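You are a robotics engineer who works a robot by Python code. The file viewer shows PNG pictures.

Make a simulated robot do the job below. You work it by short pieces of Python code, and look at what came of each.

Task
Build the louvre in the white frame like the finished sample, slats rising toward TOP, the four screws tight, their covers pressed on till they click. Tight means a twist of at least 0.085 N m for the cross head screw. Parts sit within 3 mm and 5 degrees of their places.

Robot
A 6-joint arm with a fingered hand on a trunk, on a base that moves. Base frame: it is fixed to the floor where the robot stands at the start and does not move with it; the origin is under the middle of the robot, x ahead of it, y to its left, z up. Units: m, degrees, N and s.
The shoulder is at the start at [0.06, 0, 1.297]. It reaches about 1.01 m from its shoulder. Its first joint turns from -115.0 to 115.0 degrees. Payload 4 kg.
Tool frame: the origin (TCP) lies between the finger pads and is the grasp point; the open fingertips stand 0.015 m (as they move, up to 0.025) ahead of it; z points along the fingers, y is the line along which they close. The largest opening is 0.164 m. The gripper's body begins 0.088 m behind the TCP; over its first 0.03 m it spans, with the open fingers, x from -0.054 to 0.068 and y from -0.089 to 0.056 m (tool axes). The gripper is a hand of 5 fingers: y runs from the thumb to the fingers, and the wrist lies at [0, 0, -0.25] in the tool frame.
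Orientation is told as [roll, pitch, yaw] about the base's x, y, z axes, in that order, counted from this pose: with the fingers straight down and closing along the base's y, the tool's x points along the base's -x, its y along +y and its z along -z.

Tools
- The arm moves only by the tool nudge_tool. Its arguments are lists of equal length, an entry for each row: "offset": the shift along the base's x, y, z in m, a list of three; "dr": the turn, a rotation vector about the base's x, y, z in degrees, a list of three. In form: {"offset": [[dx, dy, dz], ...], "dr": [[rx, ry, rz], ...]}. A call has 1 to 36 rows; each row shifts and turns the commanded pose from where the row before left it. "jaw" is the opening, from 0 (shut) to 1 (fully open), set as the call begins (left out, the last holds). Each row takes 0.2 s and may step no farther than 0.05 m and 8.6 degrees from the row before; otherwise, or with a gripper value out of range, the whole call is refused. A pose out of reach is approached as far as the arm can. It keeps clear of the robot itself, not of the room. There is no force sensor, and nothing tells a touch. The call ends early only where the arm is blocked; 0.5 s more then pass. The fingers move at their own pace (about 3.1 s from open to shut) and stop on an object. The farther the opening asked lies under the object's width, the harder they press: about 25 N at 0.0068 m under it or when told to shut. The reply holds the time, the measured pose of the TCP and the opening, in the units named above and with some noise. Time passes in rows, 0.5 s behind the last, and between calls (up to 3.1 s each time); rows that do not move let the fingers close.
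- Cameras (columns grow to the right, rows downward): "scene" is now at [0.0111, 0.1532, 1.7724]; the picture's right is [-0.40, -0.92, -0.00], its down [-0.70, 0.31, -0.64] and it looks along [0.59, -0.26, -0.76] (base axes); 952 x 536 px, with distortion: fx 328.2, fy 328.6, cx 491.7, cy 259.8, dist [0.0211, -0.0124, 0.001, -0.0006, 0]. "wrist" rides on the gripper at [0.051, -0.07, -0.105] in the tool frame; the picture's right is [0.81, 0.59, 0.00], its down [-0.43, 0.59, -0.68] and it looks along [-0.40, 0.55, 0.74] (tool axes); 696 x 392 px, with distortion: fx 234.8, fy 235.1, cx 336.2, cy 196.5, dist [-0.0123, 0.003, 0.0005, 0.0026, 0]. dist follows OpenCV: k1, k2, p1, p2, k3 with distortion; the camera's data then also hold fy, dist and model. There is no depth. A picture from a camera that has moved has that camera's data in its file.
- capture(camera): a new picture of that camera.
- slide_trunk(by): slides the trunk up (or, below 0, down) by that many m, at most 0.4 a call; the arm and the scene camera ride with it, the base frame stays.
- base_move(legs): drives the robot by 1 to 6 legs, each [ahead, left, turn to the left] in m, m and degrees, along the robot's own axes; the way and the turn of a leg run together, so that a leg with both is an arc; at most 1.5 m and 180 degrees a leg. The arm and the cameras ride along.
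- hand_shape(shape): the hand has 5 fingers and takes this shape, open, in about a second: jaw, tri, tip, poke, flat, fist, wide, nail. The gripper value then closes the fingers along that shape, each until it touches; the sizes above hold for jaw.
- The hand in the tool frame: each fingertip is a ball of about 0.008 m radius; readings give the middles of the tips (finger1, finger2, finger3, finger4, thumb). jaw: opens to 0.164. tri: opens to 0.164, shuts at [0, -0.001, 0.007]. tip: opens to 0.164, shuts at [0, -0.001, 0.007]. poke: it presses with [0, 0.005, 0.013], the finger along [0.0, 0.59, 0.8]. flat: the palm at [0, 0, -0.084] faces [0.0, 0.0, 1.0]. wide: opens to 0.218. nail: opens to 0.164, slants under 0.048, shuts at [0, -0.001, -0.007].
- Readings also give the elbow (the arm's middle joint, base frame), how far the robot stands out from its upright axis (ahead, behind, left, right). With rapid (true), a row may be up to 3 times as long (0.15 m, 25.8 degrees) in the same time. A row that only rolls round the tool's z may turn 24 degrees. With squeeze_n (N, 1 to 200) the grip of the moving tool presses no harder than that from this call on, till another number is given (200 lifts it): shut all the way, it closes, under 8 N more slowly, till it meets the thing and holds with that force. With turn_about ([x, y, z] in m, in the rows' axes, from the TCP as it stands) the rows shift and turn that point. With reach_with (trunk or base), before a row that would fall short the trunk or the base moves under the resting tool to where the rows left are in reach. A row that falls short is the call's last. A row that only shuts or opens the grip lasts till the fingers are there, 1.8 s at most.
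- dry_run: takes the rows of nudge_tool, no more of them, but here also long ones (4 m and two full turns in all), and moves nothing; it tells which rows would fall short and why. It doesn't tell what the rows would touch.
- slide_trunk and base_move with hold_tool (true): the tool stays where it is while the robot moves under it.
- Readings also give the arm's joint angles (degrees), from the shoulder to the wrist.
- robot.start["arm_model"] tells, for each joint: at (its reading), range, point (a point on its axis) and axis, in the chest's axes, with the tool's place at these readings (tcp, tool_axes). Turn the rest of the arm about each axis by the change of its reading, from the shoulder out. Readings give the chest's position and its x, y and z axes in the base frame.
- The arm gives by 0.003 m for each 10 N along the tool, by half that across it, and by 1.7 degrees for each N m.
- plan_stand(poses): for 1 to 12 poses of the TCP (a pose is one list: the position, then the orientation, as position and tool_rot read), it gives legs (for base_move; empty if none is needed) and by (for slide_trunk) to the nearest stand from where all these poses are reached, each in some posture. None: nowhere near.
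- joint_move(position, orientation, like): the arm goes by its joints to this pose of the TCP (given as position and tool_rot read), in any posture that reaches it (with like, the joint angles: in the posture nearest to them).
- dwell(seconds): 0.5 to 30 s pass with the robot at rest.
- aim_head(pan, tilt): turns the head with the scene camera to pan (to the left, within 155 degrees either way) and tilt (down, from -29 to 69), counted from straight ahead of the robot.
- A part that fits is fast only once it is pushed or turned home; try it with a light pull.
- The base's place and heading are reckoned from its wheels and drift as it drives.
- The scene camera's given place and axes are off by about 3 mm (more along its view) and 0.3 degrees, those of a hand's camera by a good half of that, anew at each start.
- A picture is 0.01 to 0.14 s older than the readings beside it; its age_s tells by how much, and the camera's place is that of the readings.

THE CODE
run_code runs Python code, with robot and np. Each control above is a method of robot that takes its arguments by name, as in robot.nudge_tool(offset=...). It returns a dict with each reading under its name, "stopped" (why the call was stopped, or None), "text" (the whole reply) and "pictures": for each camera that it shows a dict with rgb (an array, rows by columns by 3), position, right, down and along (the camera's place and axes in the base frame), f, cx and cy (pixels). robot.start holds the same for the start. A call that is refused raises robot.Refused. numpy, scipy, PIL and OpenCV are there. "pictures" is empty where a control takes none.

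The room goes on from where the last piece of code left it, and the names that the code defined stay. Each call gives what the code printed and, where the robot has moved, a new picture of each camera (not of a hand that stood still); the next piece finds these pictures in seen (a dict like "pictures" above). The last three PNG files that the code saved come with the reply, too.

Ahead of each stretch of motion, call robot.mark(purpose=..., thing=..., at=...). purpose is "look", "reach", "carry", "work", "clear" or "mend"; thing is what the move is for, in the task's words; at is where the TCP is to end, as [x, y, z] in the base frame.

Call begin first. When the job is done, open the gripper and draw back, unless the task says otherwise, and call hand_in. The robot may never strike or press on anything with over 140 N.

Request:
begin()

```text
The code runs in /workdir/runs/start0.
clock: 0.0
position: [0.223, -0.4689, 1.165]
tool_rot: [0.1, 0.0, 0.0]
gripper_width: 0.1639
shape: jaw
fingertips: [[0.0844, -0.0284, 0.0072], [0.0523, 0.0734, 0.0073], [-0.0529, 0.0737, 0.0069], [-0.0849, -0.0276, 0.0067], [0.0003, -0.0904, 0.0067]]
joint angles: [70.8, 17.8, 0.0, 108.1, 0.0, 54.2, -160.8]
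elbow: [0.1095, -0.1395, 1.6193]
trunk travel left (down, up): [-0.825, 0.165]
robot x, y, heading: [-0.0028, -0.0018, -0.2]
stands out: [0.32, 0.308, 0.308, 0.567]
chest position: [0.0006, -0.0007, 1.297]
chest axes: [[1.0, 0.0, -0.0002], [0.0, 1.0, 0.0008], [0.0002, -0.0008, 1.0]]
head pan, tilt: [-23.6, 49.9]
at 0 s; pictures: scene, wrist
```

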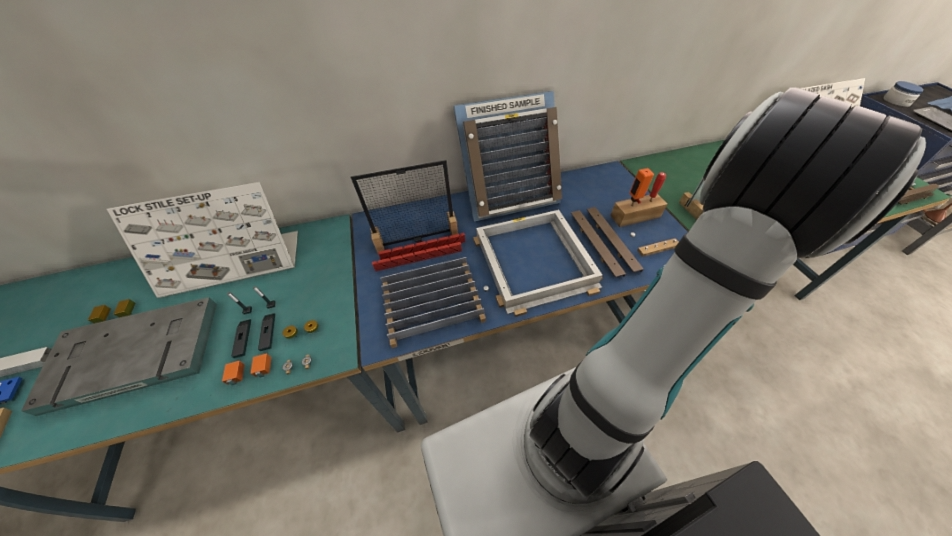

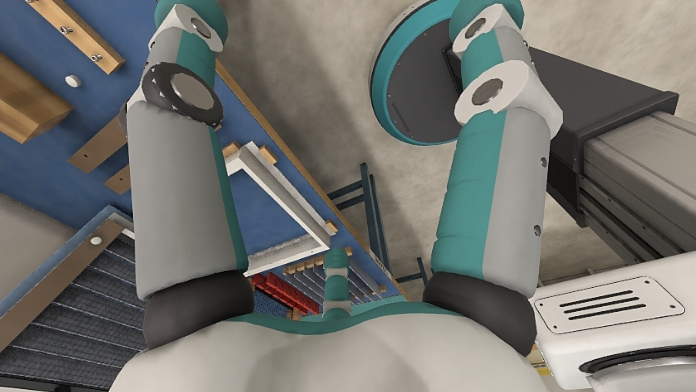

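```python
import cv2, json
from PIL import Image
print({k:v for k,v in robot.start.items() if k not in ('pictures','text')})
for k,p in robot.start['pictures'].items():
    print(k,{a:b for a,b in p.items() if a!='rgb'})
p=robot.capture('scene')
print(p.keys())
def crop(img,x0,y0,x1,y1,s,name):
    c=cv2.resize(img[y0:y1,x0:x1],None,fx=s,fy=s,interpolation=cv2.INTER_CUBIC)
    Image.fromarray(c).save(name)
img=robot.start['pictures']['scene']['rgb']
crop(img,340,70,700,370,4,'a.png')
crop(img,440,80,600,230,7,'b.png')
crop(img,560,150,700,290,8,'c.png')
```

```text
{'stopped': None, 'clock': 0.0, 'position': [0.223, -0.4689, 1.165], 'tool_rot': [0.1, 0.0, 0.0], 'gripper_width': 0.1639, 'shape': 'jaw', 'fingertips': [[0.0844, -0.0284, 0.0072], [0.0523, 0.0734, 0.0073], [-0.0529, 0.0737, 0.0069], [-0.0849, -0.0276, 0.0067], [0.0003, -0.0904, 0.0067]], 'joint angles': [70.8, 17.8, 0.0, 108.1, 0.0, 54.2, -160.8], 'elbow': [0.1095, -0.1395, 1.6193], 'trunk travel left (down, up)': [-0.825, 0.165], 'robot x, y, heading': [-0.0028, -0.0018, -0.2], 'stands out': [0.32, 0.308, 0.308, 0.567], 'chest position': [0.0006, -0.0007, 1.297], 'chest axes': [[1.0, 0.0, -0.0002], [0.0, 1.0, 0.0008], [0.0002, -0.0008, 1.0]], 'head pan, tilt': [-23.6, 49.9], 'arm_model': {'at': [70.77, 17.75, 0.0, 108.09, -0.01, 54.16, -160.77], 'range': [[-112.0, 112.0], [-18.0, 155.0], [0.0, 0.0], [2.0, 147.0], [-164.0, 164.0], [-81.0, 81.0], [-172.0, 172.0]], 'point': [[0.0597, 0.0009, -0.0997], [0.0597, 0.001, 0.0003], [0.0703, -0.0294, 0.1012], [0.1073, -0.1354, 0.3245], [0.1493, -0.256, 0.2805], [0.2227, -0.4665, 0.1197], [0.2227, -0.4665, 0.0497]], 'axis': [[0.0002, -0.0008, -1.0], [0.9442, 0.3293, 0.0], [0.0, 0.0, 0.0], [0.9442, 0.3293, 0.0], [0.2671, -0.7659, -0.5849], [0.9442, 0.3294, -0.0002], [0.0001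, -0.0008, -1.0]], 'slides': [False, False, False, False, False, False, False], 'tcp': [0.2228, -0.4667, -0.1303], 'tool_axes': [[-1.0, 0.0, -0.0001], [0.0, 1.0, -0.0008], [0.0001, -0.0008, -1.0]]}}
scene {'position': array([0.0111, 0.1532, 1.7724]), 'right': array([-4.010e-01, -9.161e-01, -6.000e-04]), 'down': array([-0.7005,  0.307 , -0.6443]), 'along': array([ 0.5904, -0.2579, -0.7648]), 'f': 328.2, 'cx': 491.7, 'cy': 259.8, 'fy': 328.6, 'dist': array([ 0.0211, -0.0124,  0.001 , -0.0006,  0.    ]), 'model': 'radial', 'age_s': 0.019}
wrist {'position': array([ 0.1738, -0.5389,  1.2703]), 'right': array([-0.8091,  0.5877,  0.0012]), 'down': array([0.4326, 0.5943, 0.678 ]), 'along': array([ 0.3978,  0.549 , -0.7351]), 'f': 234.8, 'cx': 336.2, 'cy': 196.5, 'fy': 235.1, 'dist': array([-0.0123,  0.003 ,  0.0005,  0.0026,  0.    ]), 'model': 'radial', 'age_s': 0.023}
Traceback (most recent call last):
  File "code1", line 7, in <module>
    p=robot.capture('scene')
TypeError: Robot.__getattr__.<locals>.call() takes 0 positional arguments but 1 was given
at 0 s; pictures: none, as the robot has not moved
```

```python
p=robot.capture(camera='scene')
print(p.keys(), p['text'])
def crop(img,x0,y0,x1,y1,s,name):
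    c=cv2.resize(img[y0:y1,x0:x1],None,fx=s,fy=s,interpolation=cv2.INTER_CUBIC)
    Image.fromarray(c).save(name)
img=robot.start['pictures']['scene']['rgb']
crop(img,340,70,700,370,4,'a.png')
crop(img,440,80,600,230,7,'b.png')
crop(img,560,150,700,290,8,'c.png')
```

```text
dict_keys(['stopped', 'text', 'taken', 'pictures']) taken
at 0 s; pictures: a.png, b.png, c.png
```

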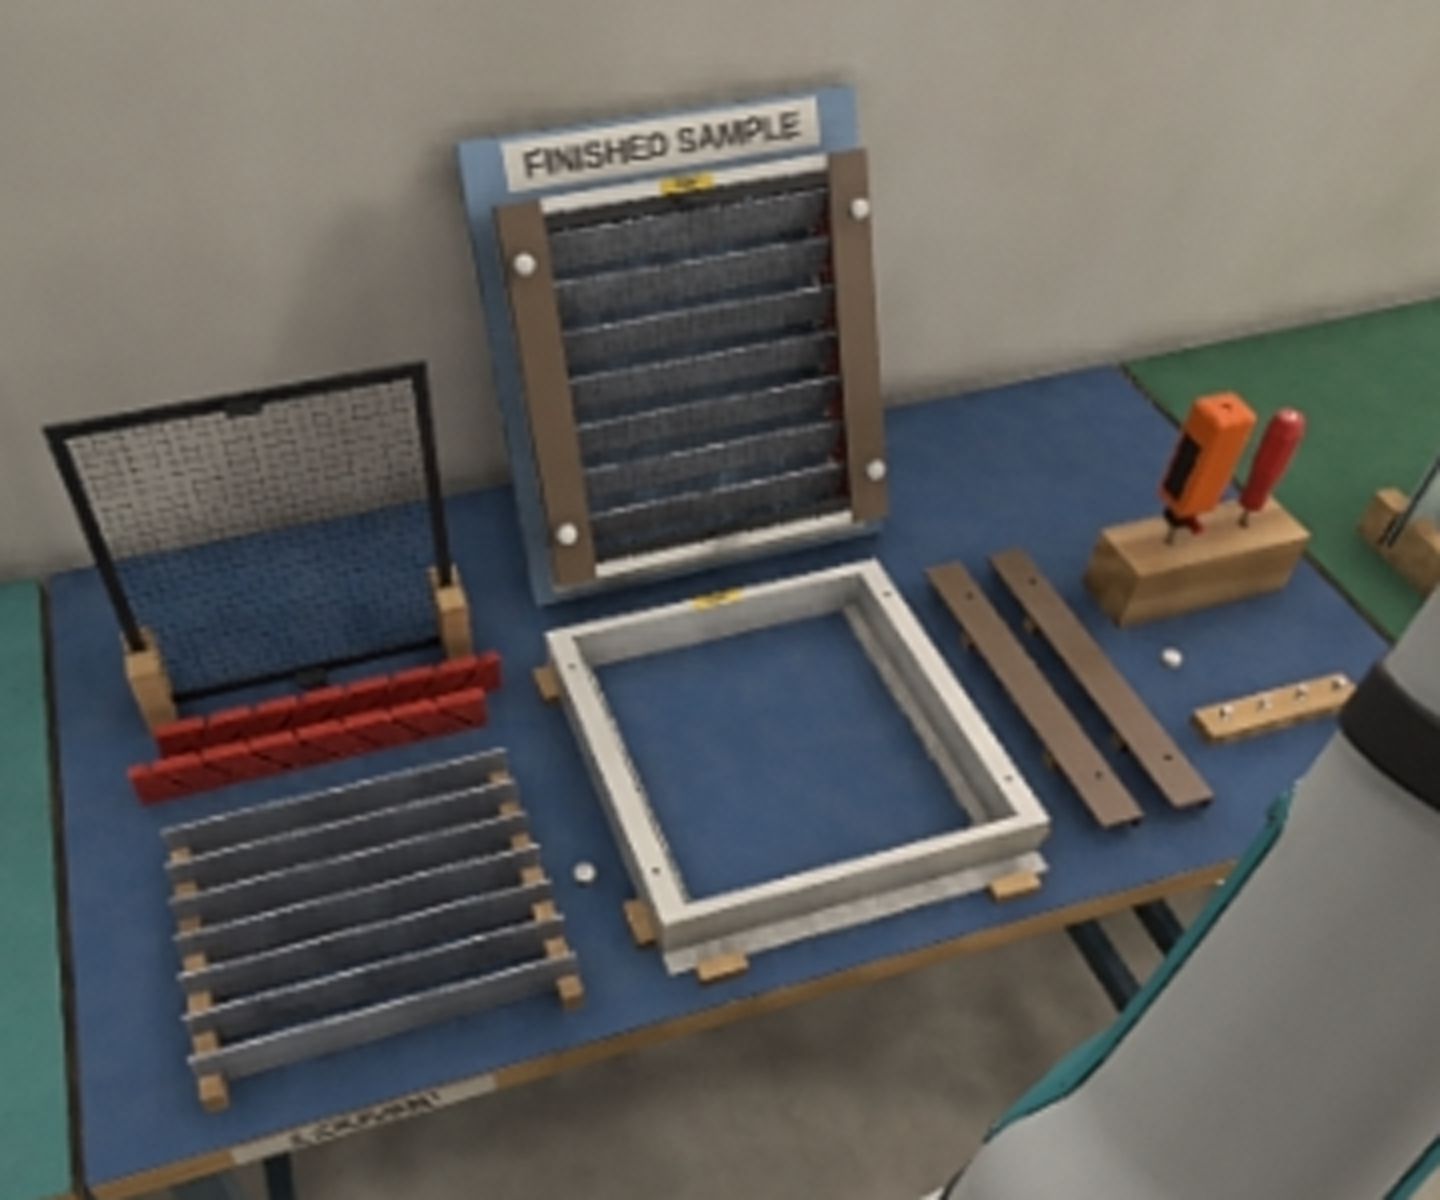

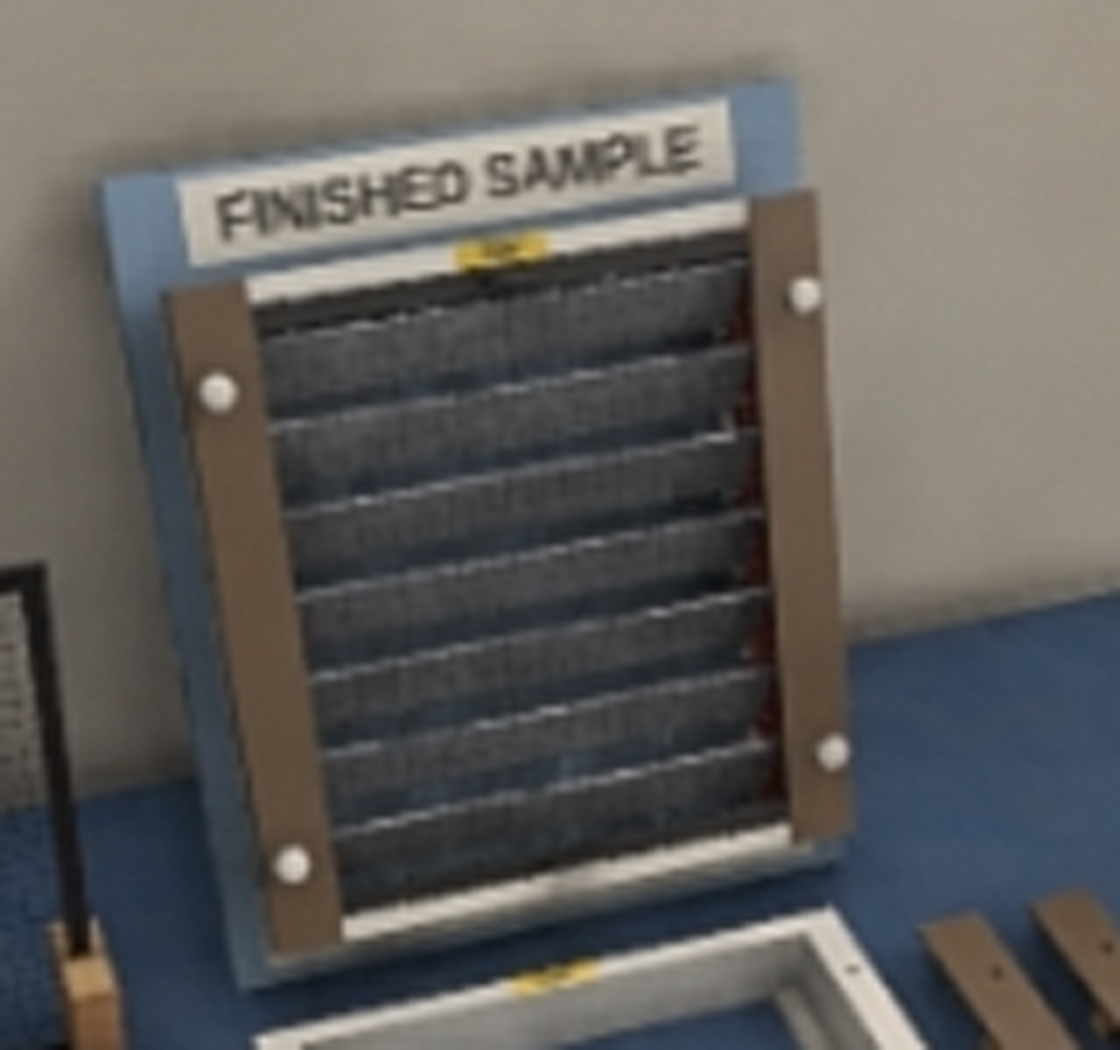

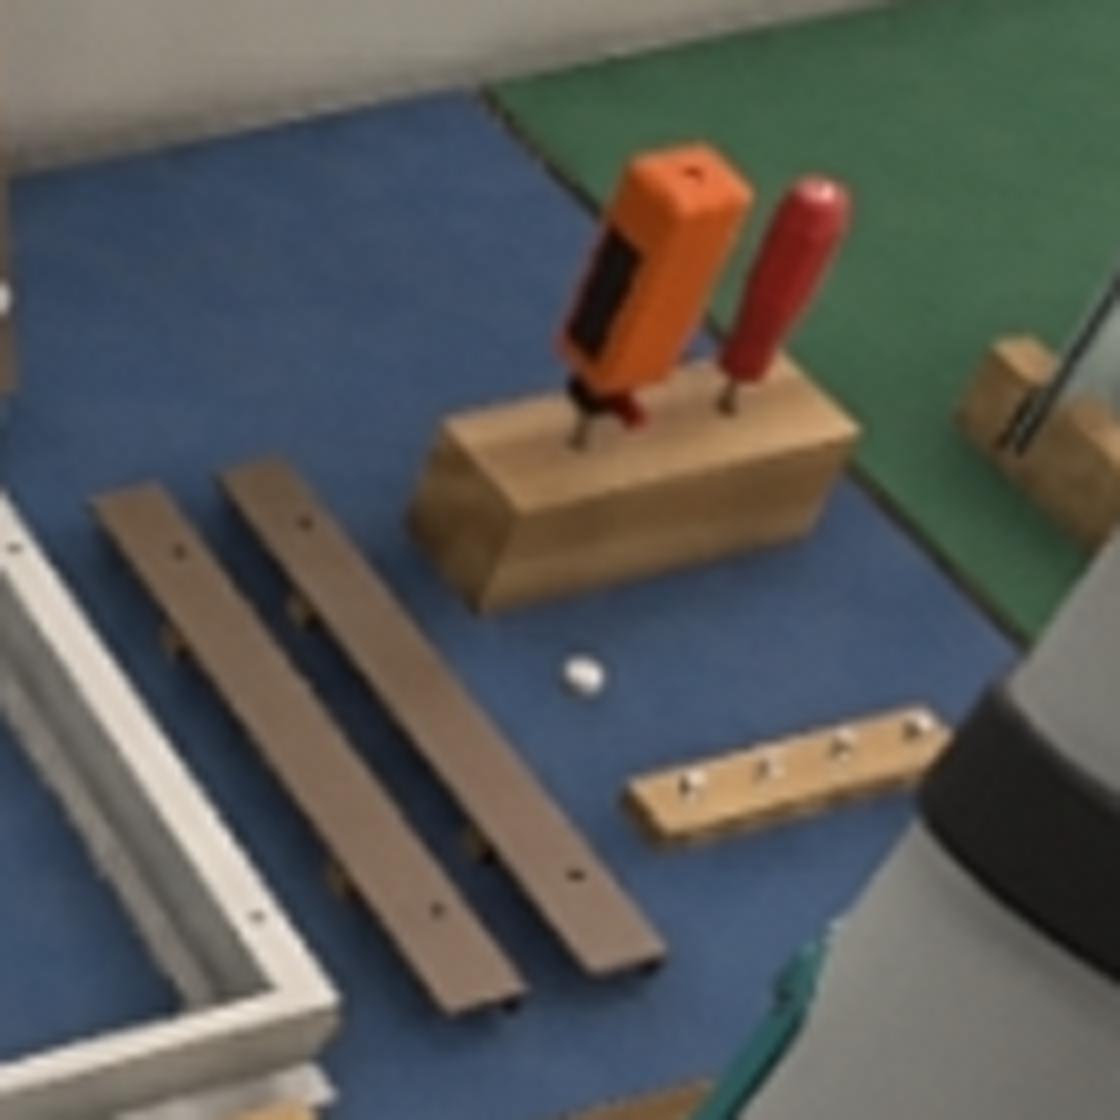

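```python
def KD(p):
    K=np.array([[p['f'],0,p['cx']],[0,p.get('fy',p['f']),p['cy']],[0,0,1]]);return K,np.array(p['dist'],float)
def RC(p):
    R=np.array([p['right'],p['down'],p['along']]).T
    u,s,vt=np.linalg.svd(R);return u@vt
def ray(p,uv):
    K,D=KD(p)
    n=cv2.undistortPointsIter(np.array([[uv]],float),K,D,None,None,(3,50,1e-9))[0,0]
    d=RC(p)@np.array([n[0],n[1],1]);return np.array(p['position']),d/np.linalg.norm(d)
def onz(p,uv,z):
    o,d=ray(p,uv);return o+d*(z-o[2])/d[2]
def proj(p,X):
    K,D=KD(p);X=np.atleast_2d(np.array(X,float))
    c=(X-np.array(p['position']))@RC(p)
    return cv2.projectPoints(c,np.zeros(3),np.zeros(3),K,D)[0][:,0]
def tri(obs):
    A=np.zeros((3,3));b=np.zeros(3);rs=[]
    for p,uv in obs:
        o,d=ray(p,uv);M=np.eye(3)-np.outer(d,d);A+=M;b+=M@o;rs.append((o,M))
    X=np.linalg.solve(A,b)
    return X,[round(float(np.linalg.norm(M@(X-o))),4) for o,M in rs]
def avg(cam,n=6):
    ps=[robot.capture(camera=cam)['pictures'][cam] for i in range(n)]
    q=dict(ps[-1]);q['rgb']=np.clip(np.mean([p['rgb'].astype(float) for p in ps],0)+.5,0,255).astype(np.uint8)
    for k in ('position','right','down','along'): q[k]=np.mean([p[k] for p in ps],0)
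    return q
def zoom(p,x0,y0,x1,y1,s,name,gain=1,grid=10):
    img=p['rgb'] if isinstance(p,dict) else p
    c=cv2.resize(img[y0:y1,x0:x1],None,fx=s,fy=s,interpolation=cv2.INTER_CUBIC)
    if gain!=1: c=(255*(c/255.)**(1/gain)).astype(np.uint8)
    c=np.ascontiguousarray(c)
    if grid:
        for x in range((x0+grid-1)//grid*grid,x1,grid):
            X=int((x-x0+.5)*s);cv2.line(c,(X,0),(X,8),(255,255,0),1);cv2.putText(c,str(x),(X-12,20),0,.38,(255,255,0),1)
        for y in range((y0+grid-1)//grid*grid,y1,grid):
            Y=int((y-y0+.5)*s);cv2.line(c,(0,Y),(8,Y),(255,255,0),1);cv2.putText(c,str(y),(10,Y+4),0,.38,(255,255,0),1)
    Image.fromarray(c).save(name)
S0=avg('scene',10);W0=avg('wrist',10)
print(S0['position'],W0['position'])
print(tri([(S0,(632.5,234.2)),(W0,(73,81))]))
zoom(W0,0,0,400,392,3,'a.png',grid=20)
zoom(S0,345,150,500,290,8,'b.png',gain=1.4)
zoom(S0,460,190,620,330,8,'c.png')
```

```text
[0.0111 0.1532 1.7724] [ 0.1738 -0.5389  1.2703]
(array([ 0.61394457, -0.70775531,  0.8513959 ]), [0.0067, 0.0067])
at 0 s; pictures: a.png, b.png, c.png
```

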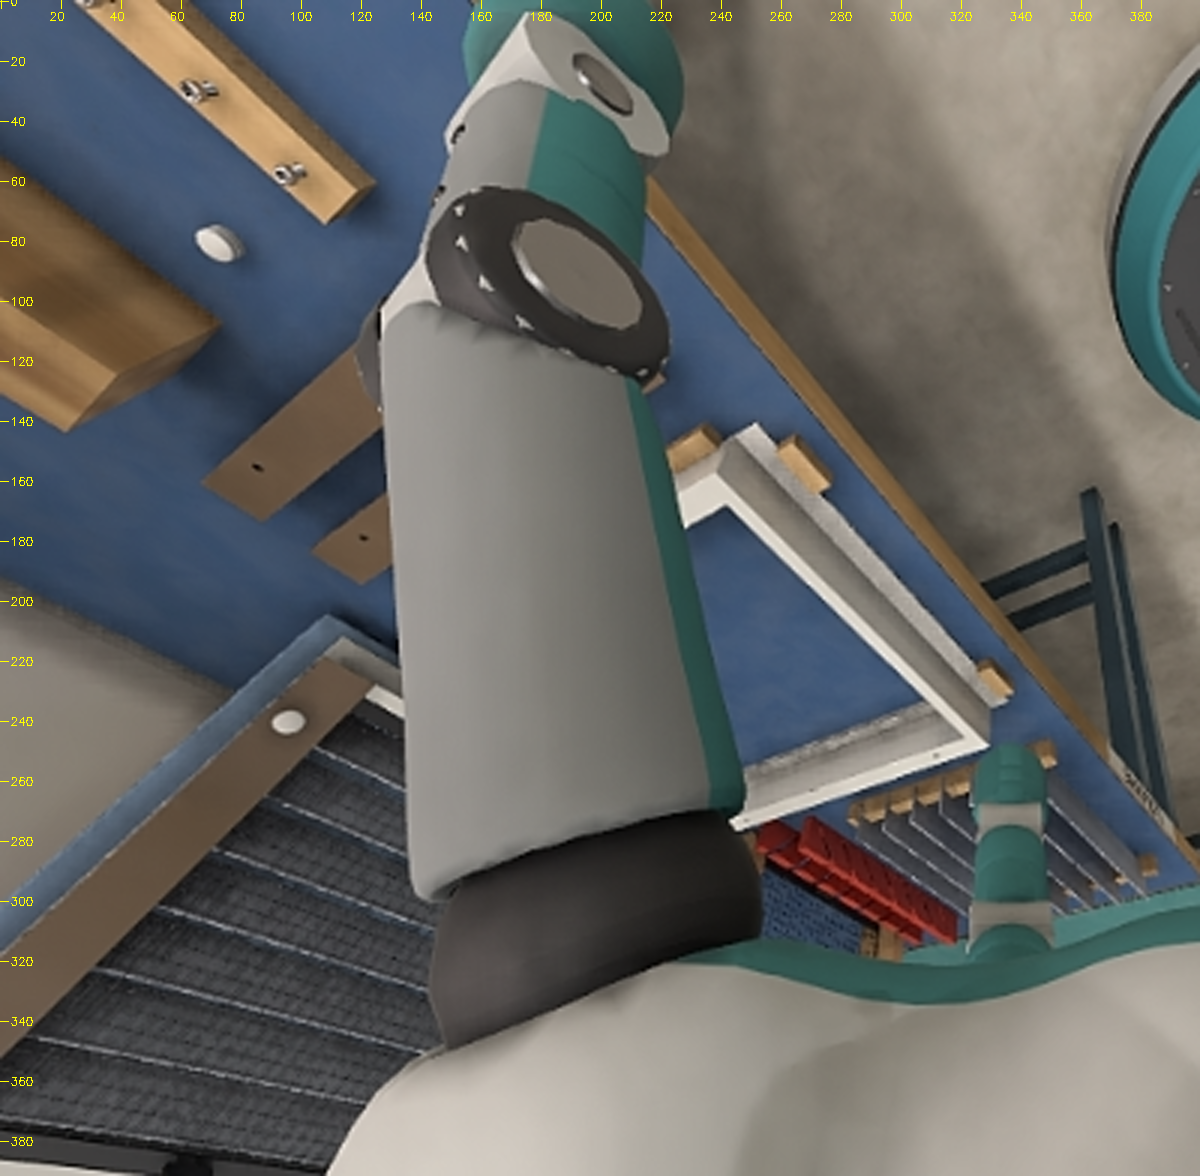

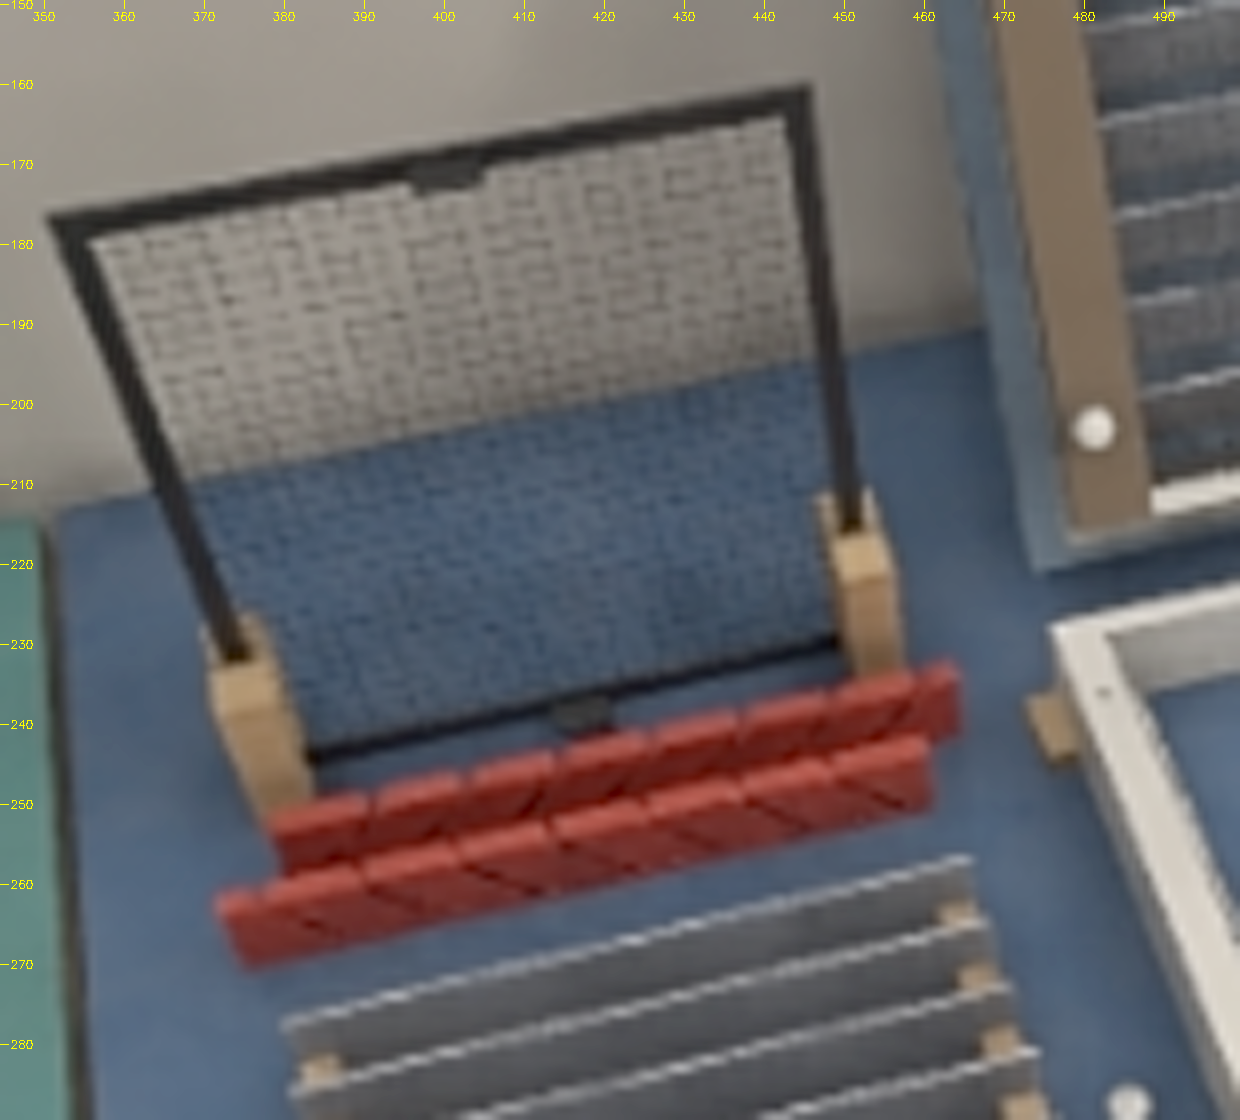

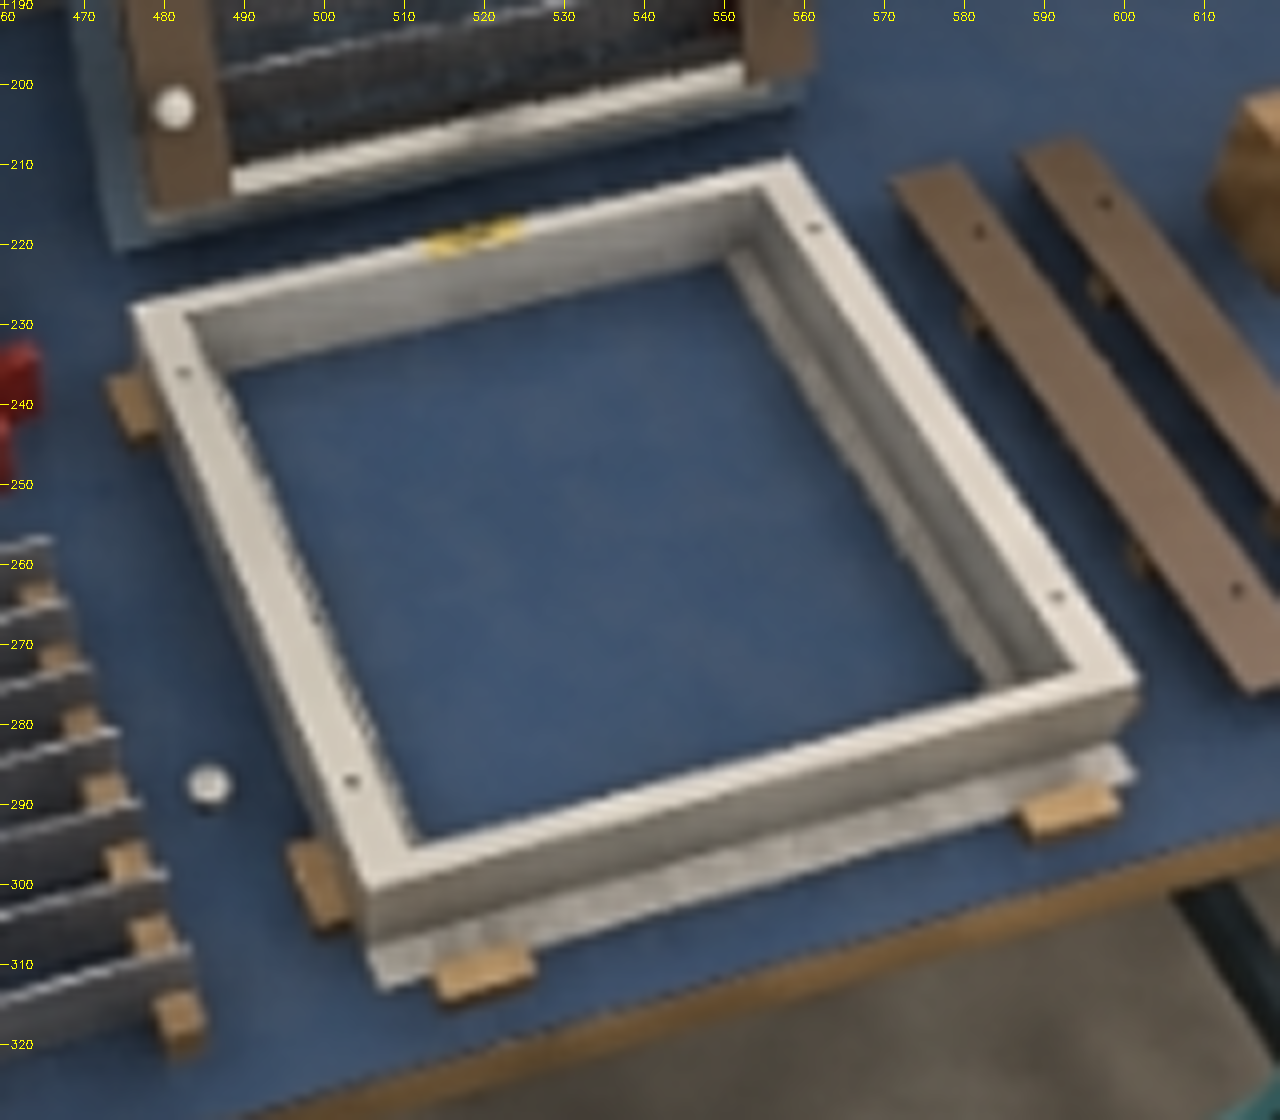

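```python
np.set_printoptions(precision=4,suppress=True,linewidth=160)
for n,s,w in [('frameNR top',(601.5,274),(238.3,157)),('frameNL top',(505.5,300.2),(329,248)),('strip hole',(597.5,214.8),(85.3,155.3)),('strip hole2',(581.8,218.3),(120.8,178.8)),('hole NL',(503.3,287),(311.3,251.3)),('sample cap',(558.8,187),(95.5,240)),('flange NR',(601,286),(251,141)),('block',(620,226.5),(73,107.5))]:
    print(n,tri([(S0,s),(W0,w)]))
zt=0.845
for n,uv,z in [('FL',(476,227.8),.89),('FR',(558,209),.89),('NR',(601.5,274),.89),('NL',(505.5,300.2),.89),('tableNL',(362,368),zt),('tableFL',(351.5,213),zt),('tableFR',(620,161),zt),('table near r',(647,285),zt),('cap',(485.5,287.5),zt),
  ('comb1 l',(373,262.5),.88),('comb1 r',(460,242),.88),('comb2 l',(379,252.5),.88),('comb2 r',(463.5,233),.88),('slat l',(380,277.5),.89),('slat r',(466,257),.89),('slat7 l',(387,335),.89),('slat7 r',(483,308),.89),('screw1',(646.5,248),.86),('screw4',(674.5,240.5),.86),('drv',(632,205.5),.91),('drv2',(651,200.5),.91),('mesh foot l',(380,250),zt),('mesh foot r',(455,234),zt)]:
    print(n,onz(S0,uv,z))
zoom(S0,560,150,700,290,8,'a.png')
zoom(S0,355,240,505,375,8,'b.png',gain=1.3)
zoom(S0,330,60,720,380,3,'c.png',gain=1.5,grid=20)
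```

```text
frameNR top (array([ 0.4742, -0.4506,  0.897 ]), [0.007, 0.007])
frameNL top (array([ 0.5117, -0.1139,  0.8952]), [0.0054, 0.0054])
strip hole (array([ 0.7497, -0.6358,  0.8666]), [0.0064, 0.0064])
strip hole2 (array([ 0.7558, -0.5647,  0.868 ]), [0.0069, 0.0069])
hole NL (array([ 0.5618, -0.1292,  0.894 ]), [0.0049, 0.0049])
sample cap (array([ 0.8791, -0.5169,  0.9514]), [0.006, 0.006])
flange NR (array([ 0.4559, -0.4492,  0.8536]), [0.0065, 0.0065])
block (array([ 0.6701, -0.692 ,  0.8498]), [0.0063, 0.0063])
FL [ 0.863  -0.1535  0.89  ]
FR [ 0.8303 -0.4971  0.89  ]
NR [ 0.4857 -0.4598  0.89  ]
NL [ 0.5208 -0.1173  0.89  ]
tableNL [0.5044 0.3456 0.845 ]
tableFL [1.1968 0.2747 0.845 ]
tableFR [ 1.0559 -0.9936  0.845 ]
table near r [ 0.4075 -0.606   0.845 ]
cap [ 0.6213 -0.09    0.845 ]
comb1 l [0.8566 0.2399 0.88  ]
comb1 r [ 0.8267 -0.0743  0.88  ]
comb2 l [0.8952 0.2114 0.88  ]
comb2 r [ 0.8656 -0.1027  0.88  ]
slat l [0.7718 0.2298 0.89  ]
slat r [ 0.7407 -0.0662  0.89  ]
slat7 l [0.5515 0.253  0.89  ]
slat7 r [ 0.5229 -0.0406  0.89  ]
screw1 [ 0.5364 -0.7073  0.86  ]
screw4 [ 0.5244 -0.8304  0.86  ]
drv [ 0.7115 -0.762   0.91  ]
drv2 [ 0.7054 -0.8516  0.91  ]
mesh foot l [0.941  0.2077 0.845 ]
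mesh foot r [ 0.9074 -0.0801  0.845 ]
at 0 s; pictures: a.png, b.png, c.png
```

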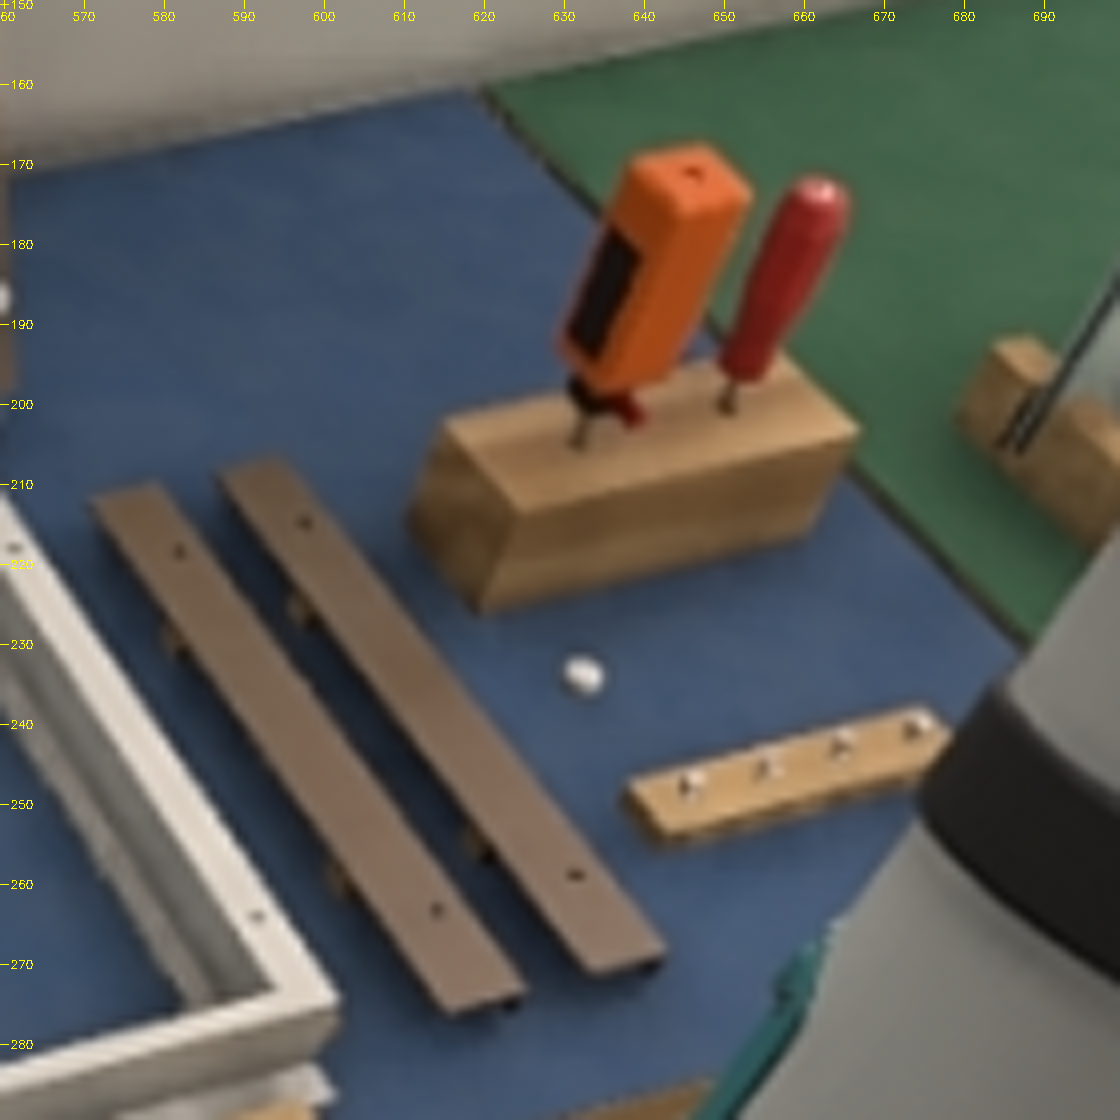

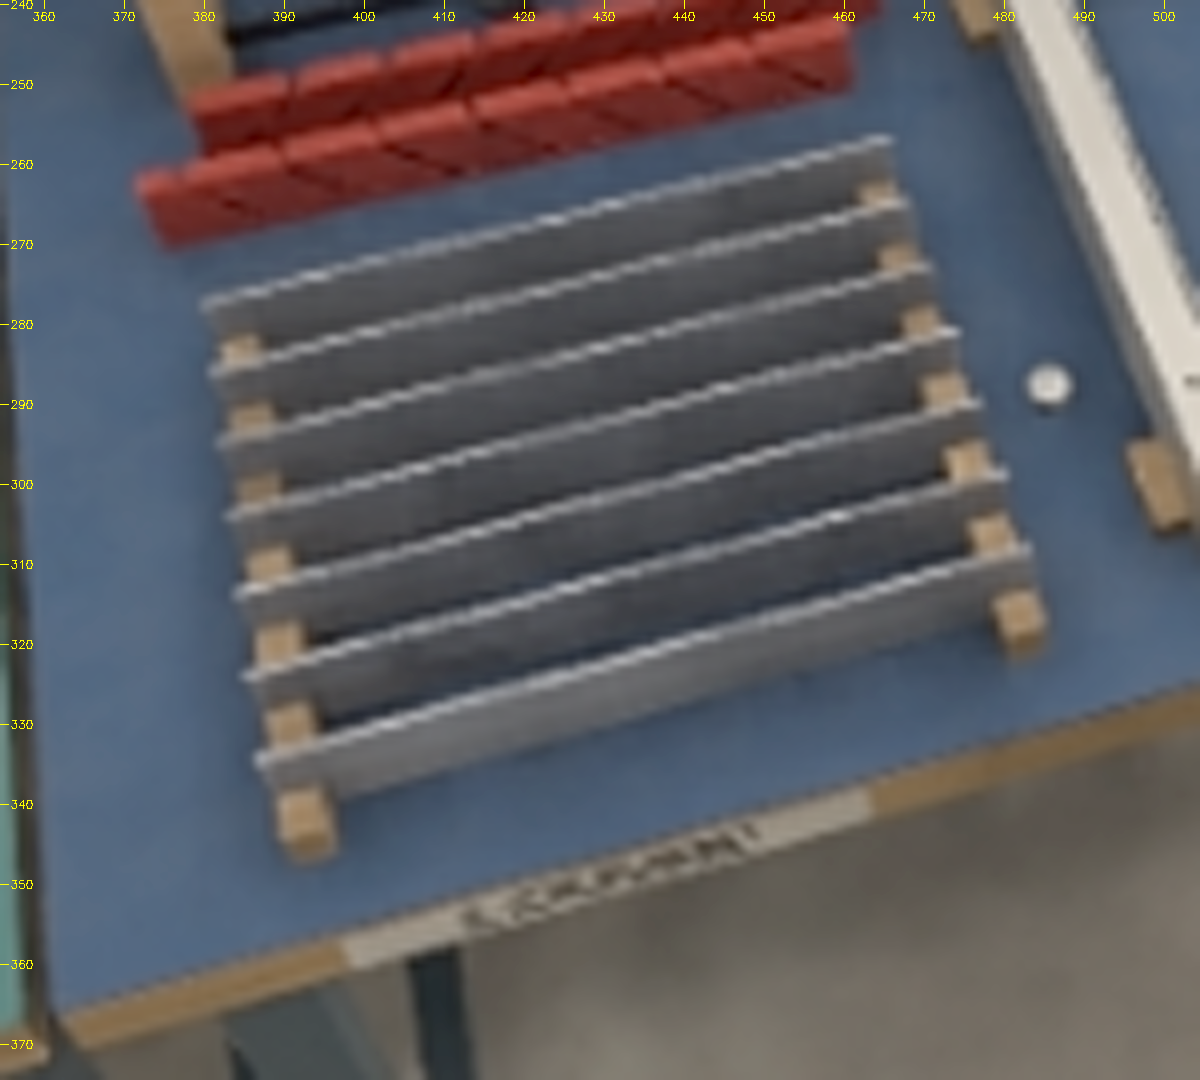

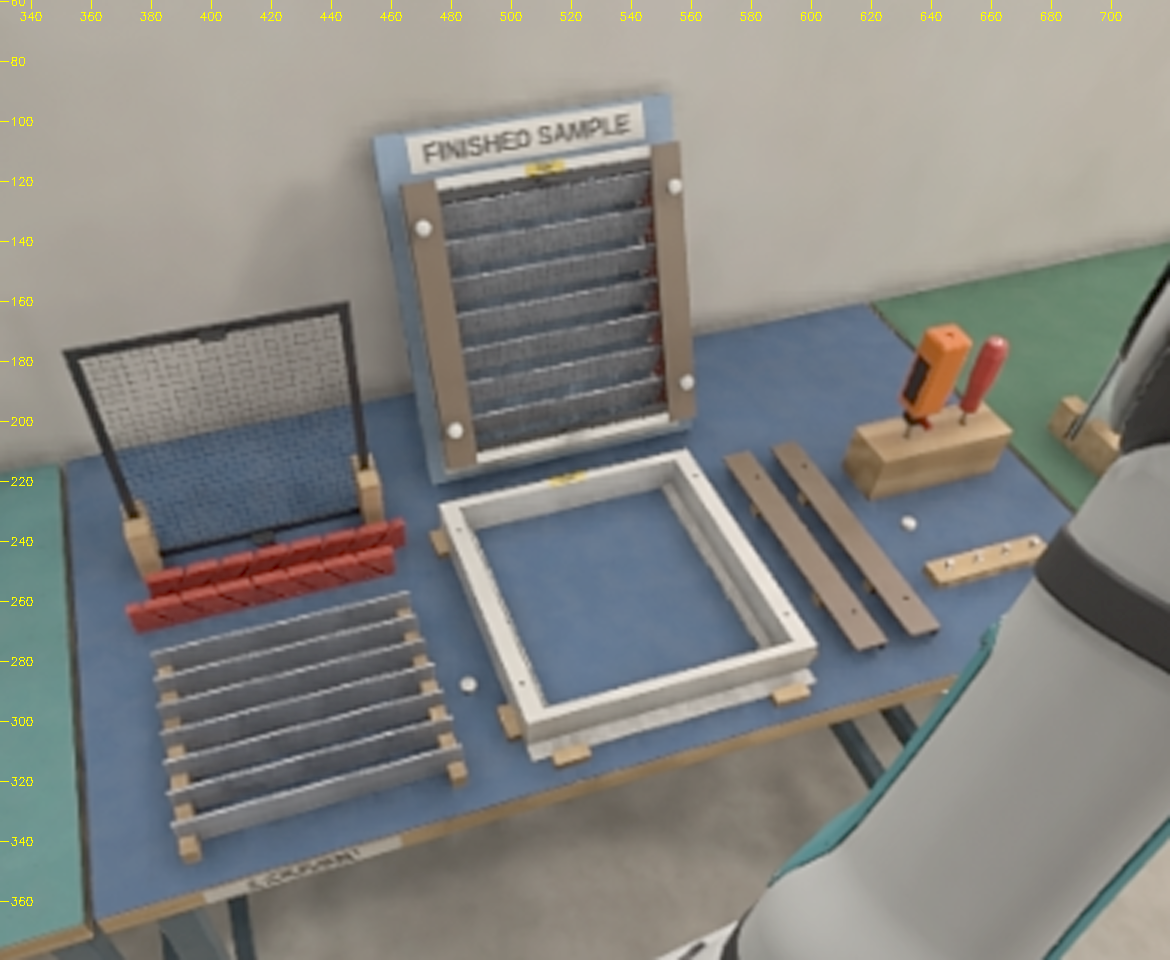

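```python
zoom(W0,330,0,696,392,3,'a.png',gain=1.6,grid=20)
zoom(S0,365,225,470,275,12,'b.png',gain=1.3,grid=5)
zoom(S0,450,85,570,225,8,'c.png',gain=1.5)
def onplane(p,uv,P,n):
    o,d=ray(p,uv);n=np.array(n);return o+d*((np.array(P)-o)@n)/(d@n)
th=np.radians(-5.7);U=np.array([np.cos(th),np.sin(th),0]);V=np.array([-np.sin(th),np.cos(th),0]);Z=np.array([0,0,1.])
C=np.mean([onz(S0,q,.897) for q in [(476,227.8),(558,209),(601.5,274),(505.5,300.2)]],0);print(C)
def T(X): 
    X=np.array(X)-C;return np.array([X@U,X@V,X[2]+C[2]])
for n,q in [('capBL',(481.3,203)),('capTL',(470.5,135.5))]:
    print(n,T(onplane(S0,q,C+V*.157,V)))
for n,q in [('capBR',(558.8,187)),('capTR',(554.5,121.7))]:
    print(n,T(onplane(S0,q,C-V*.157,V)))
for n,q in [('hFL',(482.5,236)),('hNL',(503.3,287)),('hFR',(561.3,218)),('hNR',(591.6,264))]:
    print(n,T(onz(S0,q,.897)))
print(T(onz(S0,(474.5,220.5),.85)),T(onz(S0,(560,202),.85)))
print(T(onz(S0,(362,368),.85)),T(onz(S0,(351.5,213),.85)))
```

```text
[ 0.6697 -0.3033  0.897 ]
capBL [0.1309 0.157  1.0465]
capTL [0.2308 0.157  1.2372]
capBR [ 0.1725 -0.157   1.0084]
capTR [ 0.2794 -0.157   1.2081]
hFL [0.1215 0.1591 0.897 ]
hNL [-0.1207  0.1618  0.897 ]
hFR [ 0.1201 -0.1619  0.897 ]
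hNR [-0.1229 -0.1595  0.897 ]
[0.26   0.1522 0.85  ] [ 0.2575 -0.2303  0.85  ]
[-0.2315  0.6279  0.85  ] [0.4608 0.6261 0.85  ]
at 0 s; pictures: a.png, b.png, c.png
```

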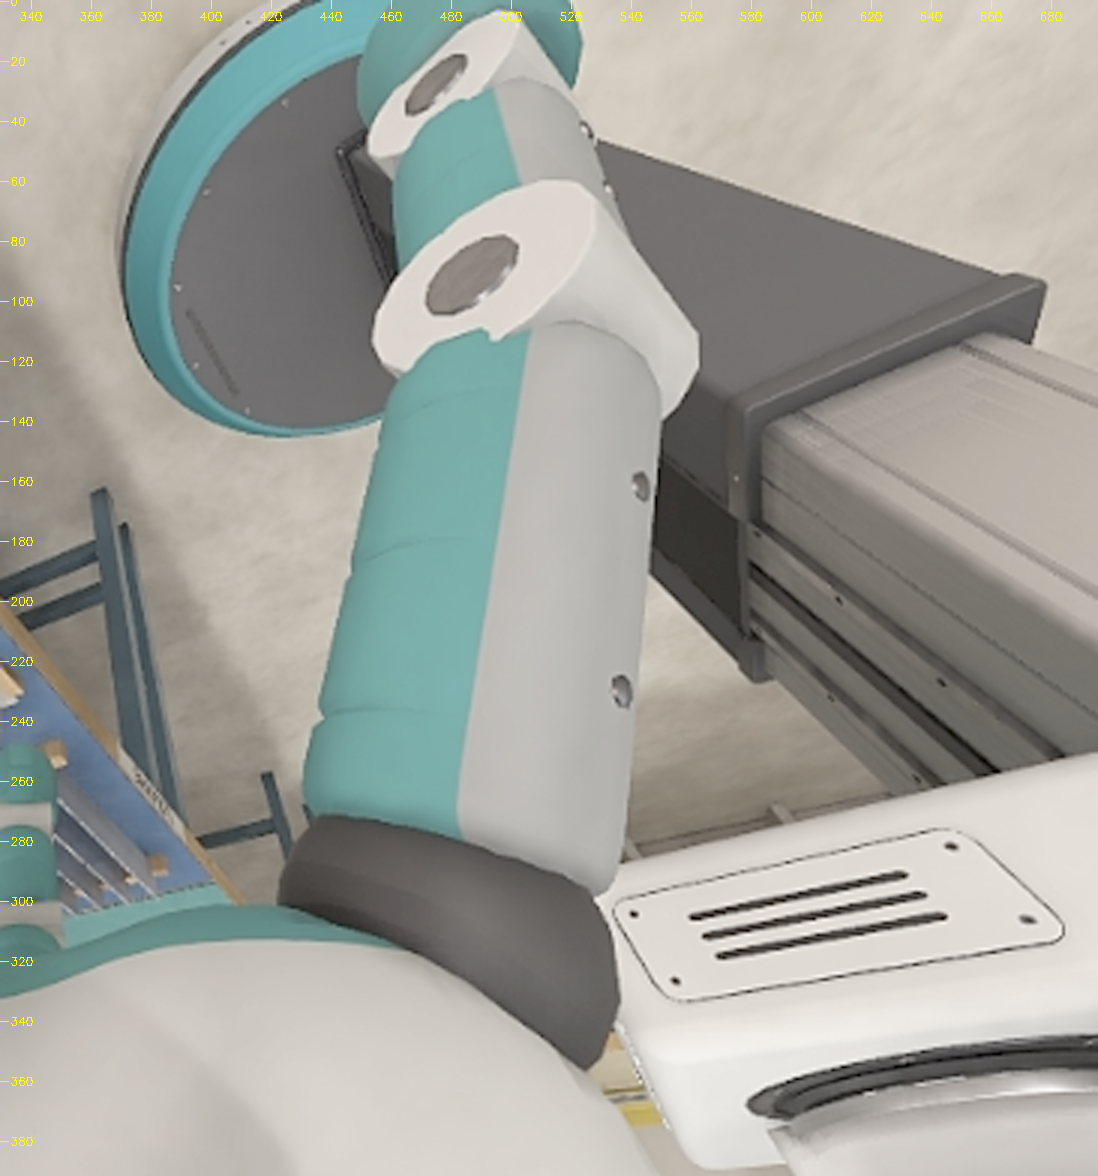

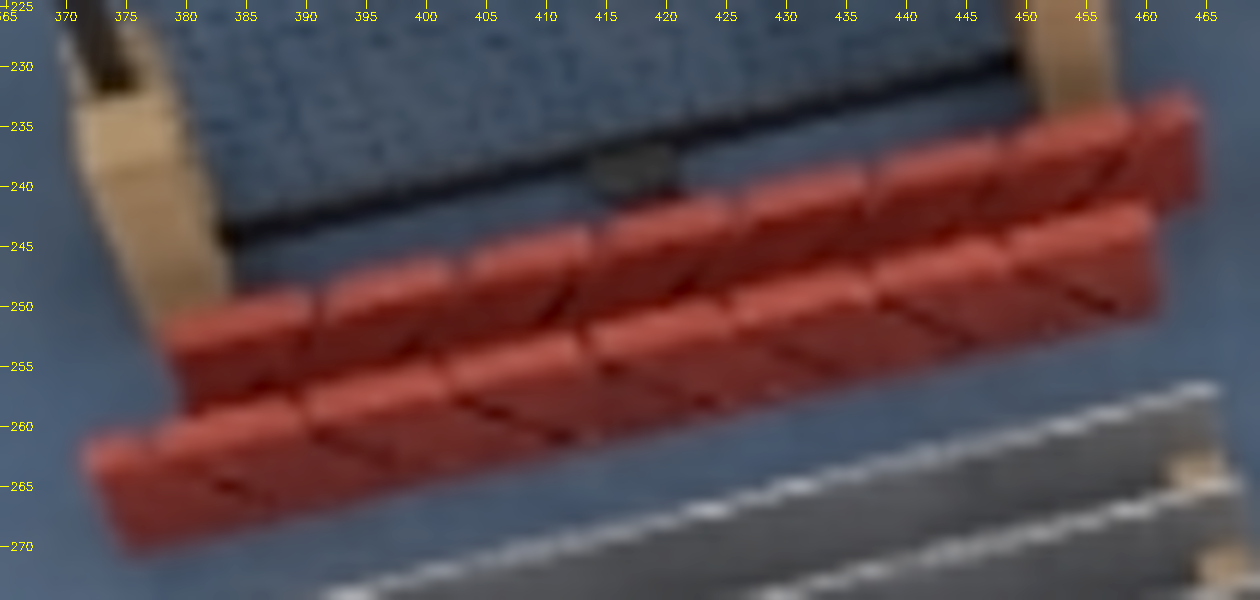

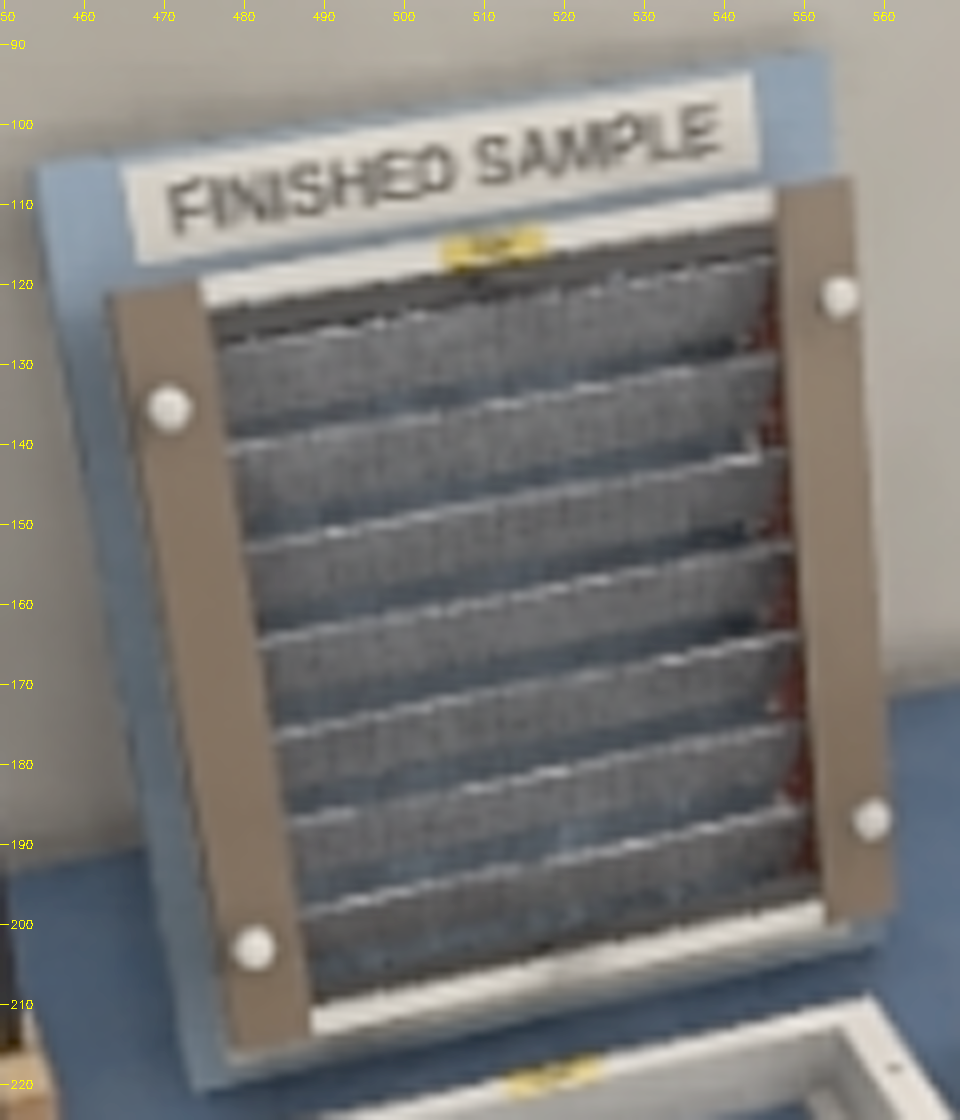

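```python
for n,q,v in [('capBL',(481.3,203),.121),('capTL',(470.5,135.5),.121),('capBR',(558.8,187),-.199),('capTR',(554.5,121.7),-.199),('boardTL',(454.5,105),.152),('boardTR',(552.5,91),-.23)]:
    print(n,T(onplane(S0,q,C+V*v,V)))
b0=onz(S0,(375.5,270.3),.85);b1=onz(S0,(461,250.7),.85);print(T(b0),T(b1))
for q in [(372,263),(460,243.5),(402,256),(412,261),(437.5,248.7),(446,253),(449,246.3),(457.5,250)]:
    print(q,T(onplane(S0,q,(b0+b1)/2,U)))
from scipy.spatial.transform import Rotation as Rot
from scipy.optimize import least_squares
AM=robot.start['arm_model']
JI=[0,1,3,4,5,6]
def fk(q,pts=False):
    R=np.eye(3);t=np.zeros(3);P=[]
    for i in range(7):
        p=np.array(AM['point'][i]);P.append(R@p+t)
        if i==2: continue
        a=np.array(AM['axis'][i]);Ri=Rot.from_rotvec(a/np.linalg.norm(a)*np.radians(q[i]-AM['at'][i])).as_matrix()
        t=t+R@(p-Ri@p);R=R@Ri
    tcp=R@np.array(AM['tcp'])+t;Rt=R@np.array(AM['tool_axes']).T
    return (tcp,Rt,np.array(P)) if pts else (tcp,Rt)
LO=np.array([AM['range'][i][0] for i in JI]);HI=np.array([AM['range'][i][1] for i in JI])
def ik(p,R,q0,lim=True):
    def full(x):
        q=np.zeros(7);q[JI]=x;return q
    def f(x):
        a,B=fk(full(x));return np.r_[(a-p)*1000,Rot.from_matrix(B@R.T).as_rotvec()*200]
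    x0=np.clip(np.array(q0)[JI],LO+.01,HI-.01)
    r=least_squares(f,x0,bounds=(LO,HI)) if lim else least_squares(f,x0)
    return full(r.x),np.linalg.norm(r.fun)
R0=np.diag([-1.,1,-1])
def Rrpy(r): return Rot.from_euler('xyz',r,degrees=True).as_matrix()@R0
def rpy(R): return Rot.from_matrix(R@R0.T).as_euler('xyz',degrees=True)
print(fk([0,17.75,0,108.09,0,54.16,0],True))
print(onz(W0,(442,50),.3),onz(W0,(370,85),.15),onz(W0,(425,145),.25))
```

```text
capBL [0.2601 0.121  0.9338]
capTL [0.3755 0.121  1.1541]
capBR [ 0.2397 -0.199   0.9497]
capTR [ 0.3548 -0.199   1.1647]
boardTL [0.4623 0.152  1.2293]
boardTR [ 0.4614 -0.23    1.228 ]
[0.1203 0.5595 0.85  ] [0.1169 0.2461 0.85  ]
(372, 263) [0.1186 0.5601 0.893 ]
(460, 243.5) [0.1186 0.2466 0.8881]
(402, 256) [0.1186 0.457  0.8932]
(412, 261) [0.1186 0.4288 0.8553]
(437.5, 248.7) [0.1186 0.3305 0.8883]
(446, 253) [0.1186 0.3027 0.855 ]
(449, 246.3) [0.1186 0.288  0.8869]
(457.5, 250) [0.1186 0.2586 0.8565]
(array([ 0.5548,  0.0008, -0.1306]), array([[ 0.0001,  1.    ,  0.0002],
       [ 1.    , -0.0001, -0.0008],
       [-0.0008,  0.0002, -1.    ]]), array([[ 0.0597,  0.0009, -0.0997],
       [ 0.0597,  0.001 ,  0.0003],
       [ 0.0919,  0.0011,  0.1012],
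       [ 0.2043,  0.0013,  0.3244],
       [ 0.332 ,  0.0012,  0.2803],
       [ 0.5548,  0.001 ,  0.1194],
       [ 0.5548,  0.001 ,  0.0494]]))
[-0.0256 -0.169   0.3   ] [ 0.2541 -0.1672  0.15  ] [0.1705 0.2013 0.25  ]
at 0 s; pictures: none, as the robot has not moved
```

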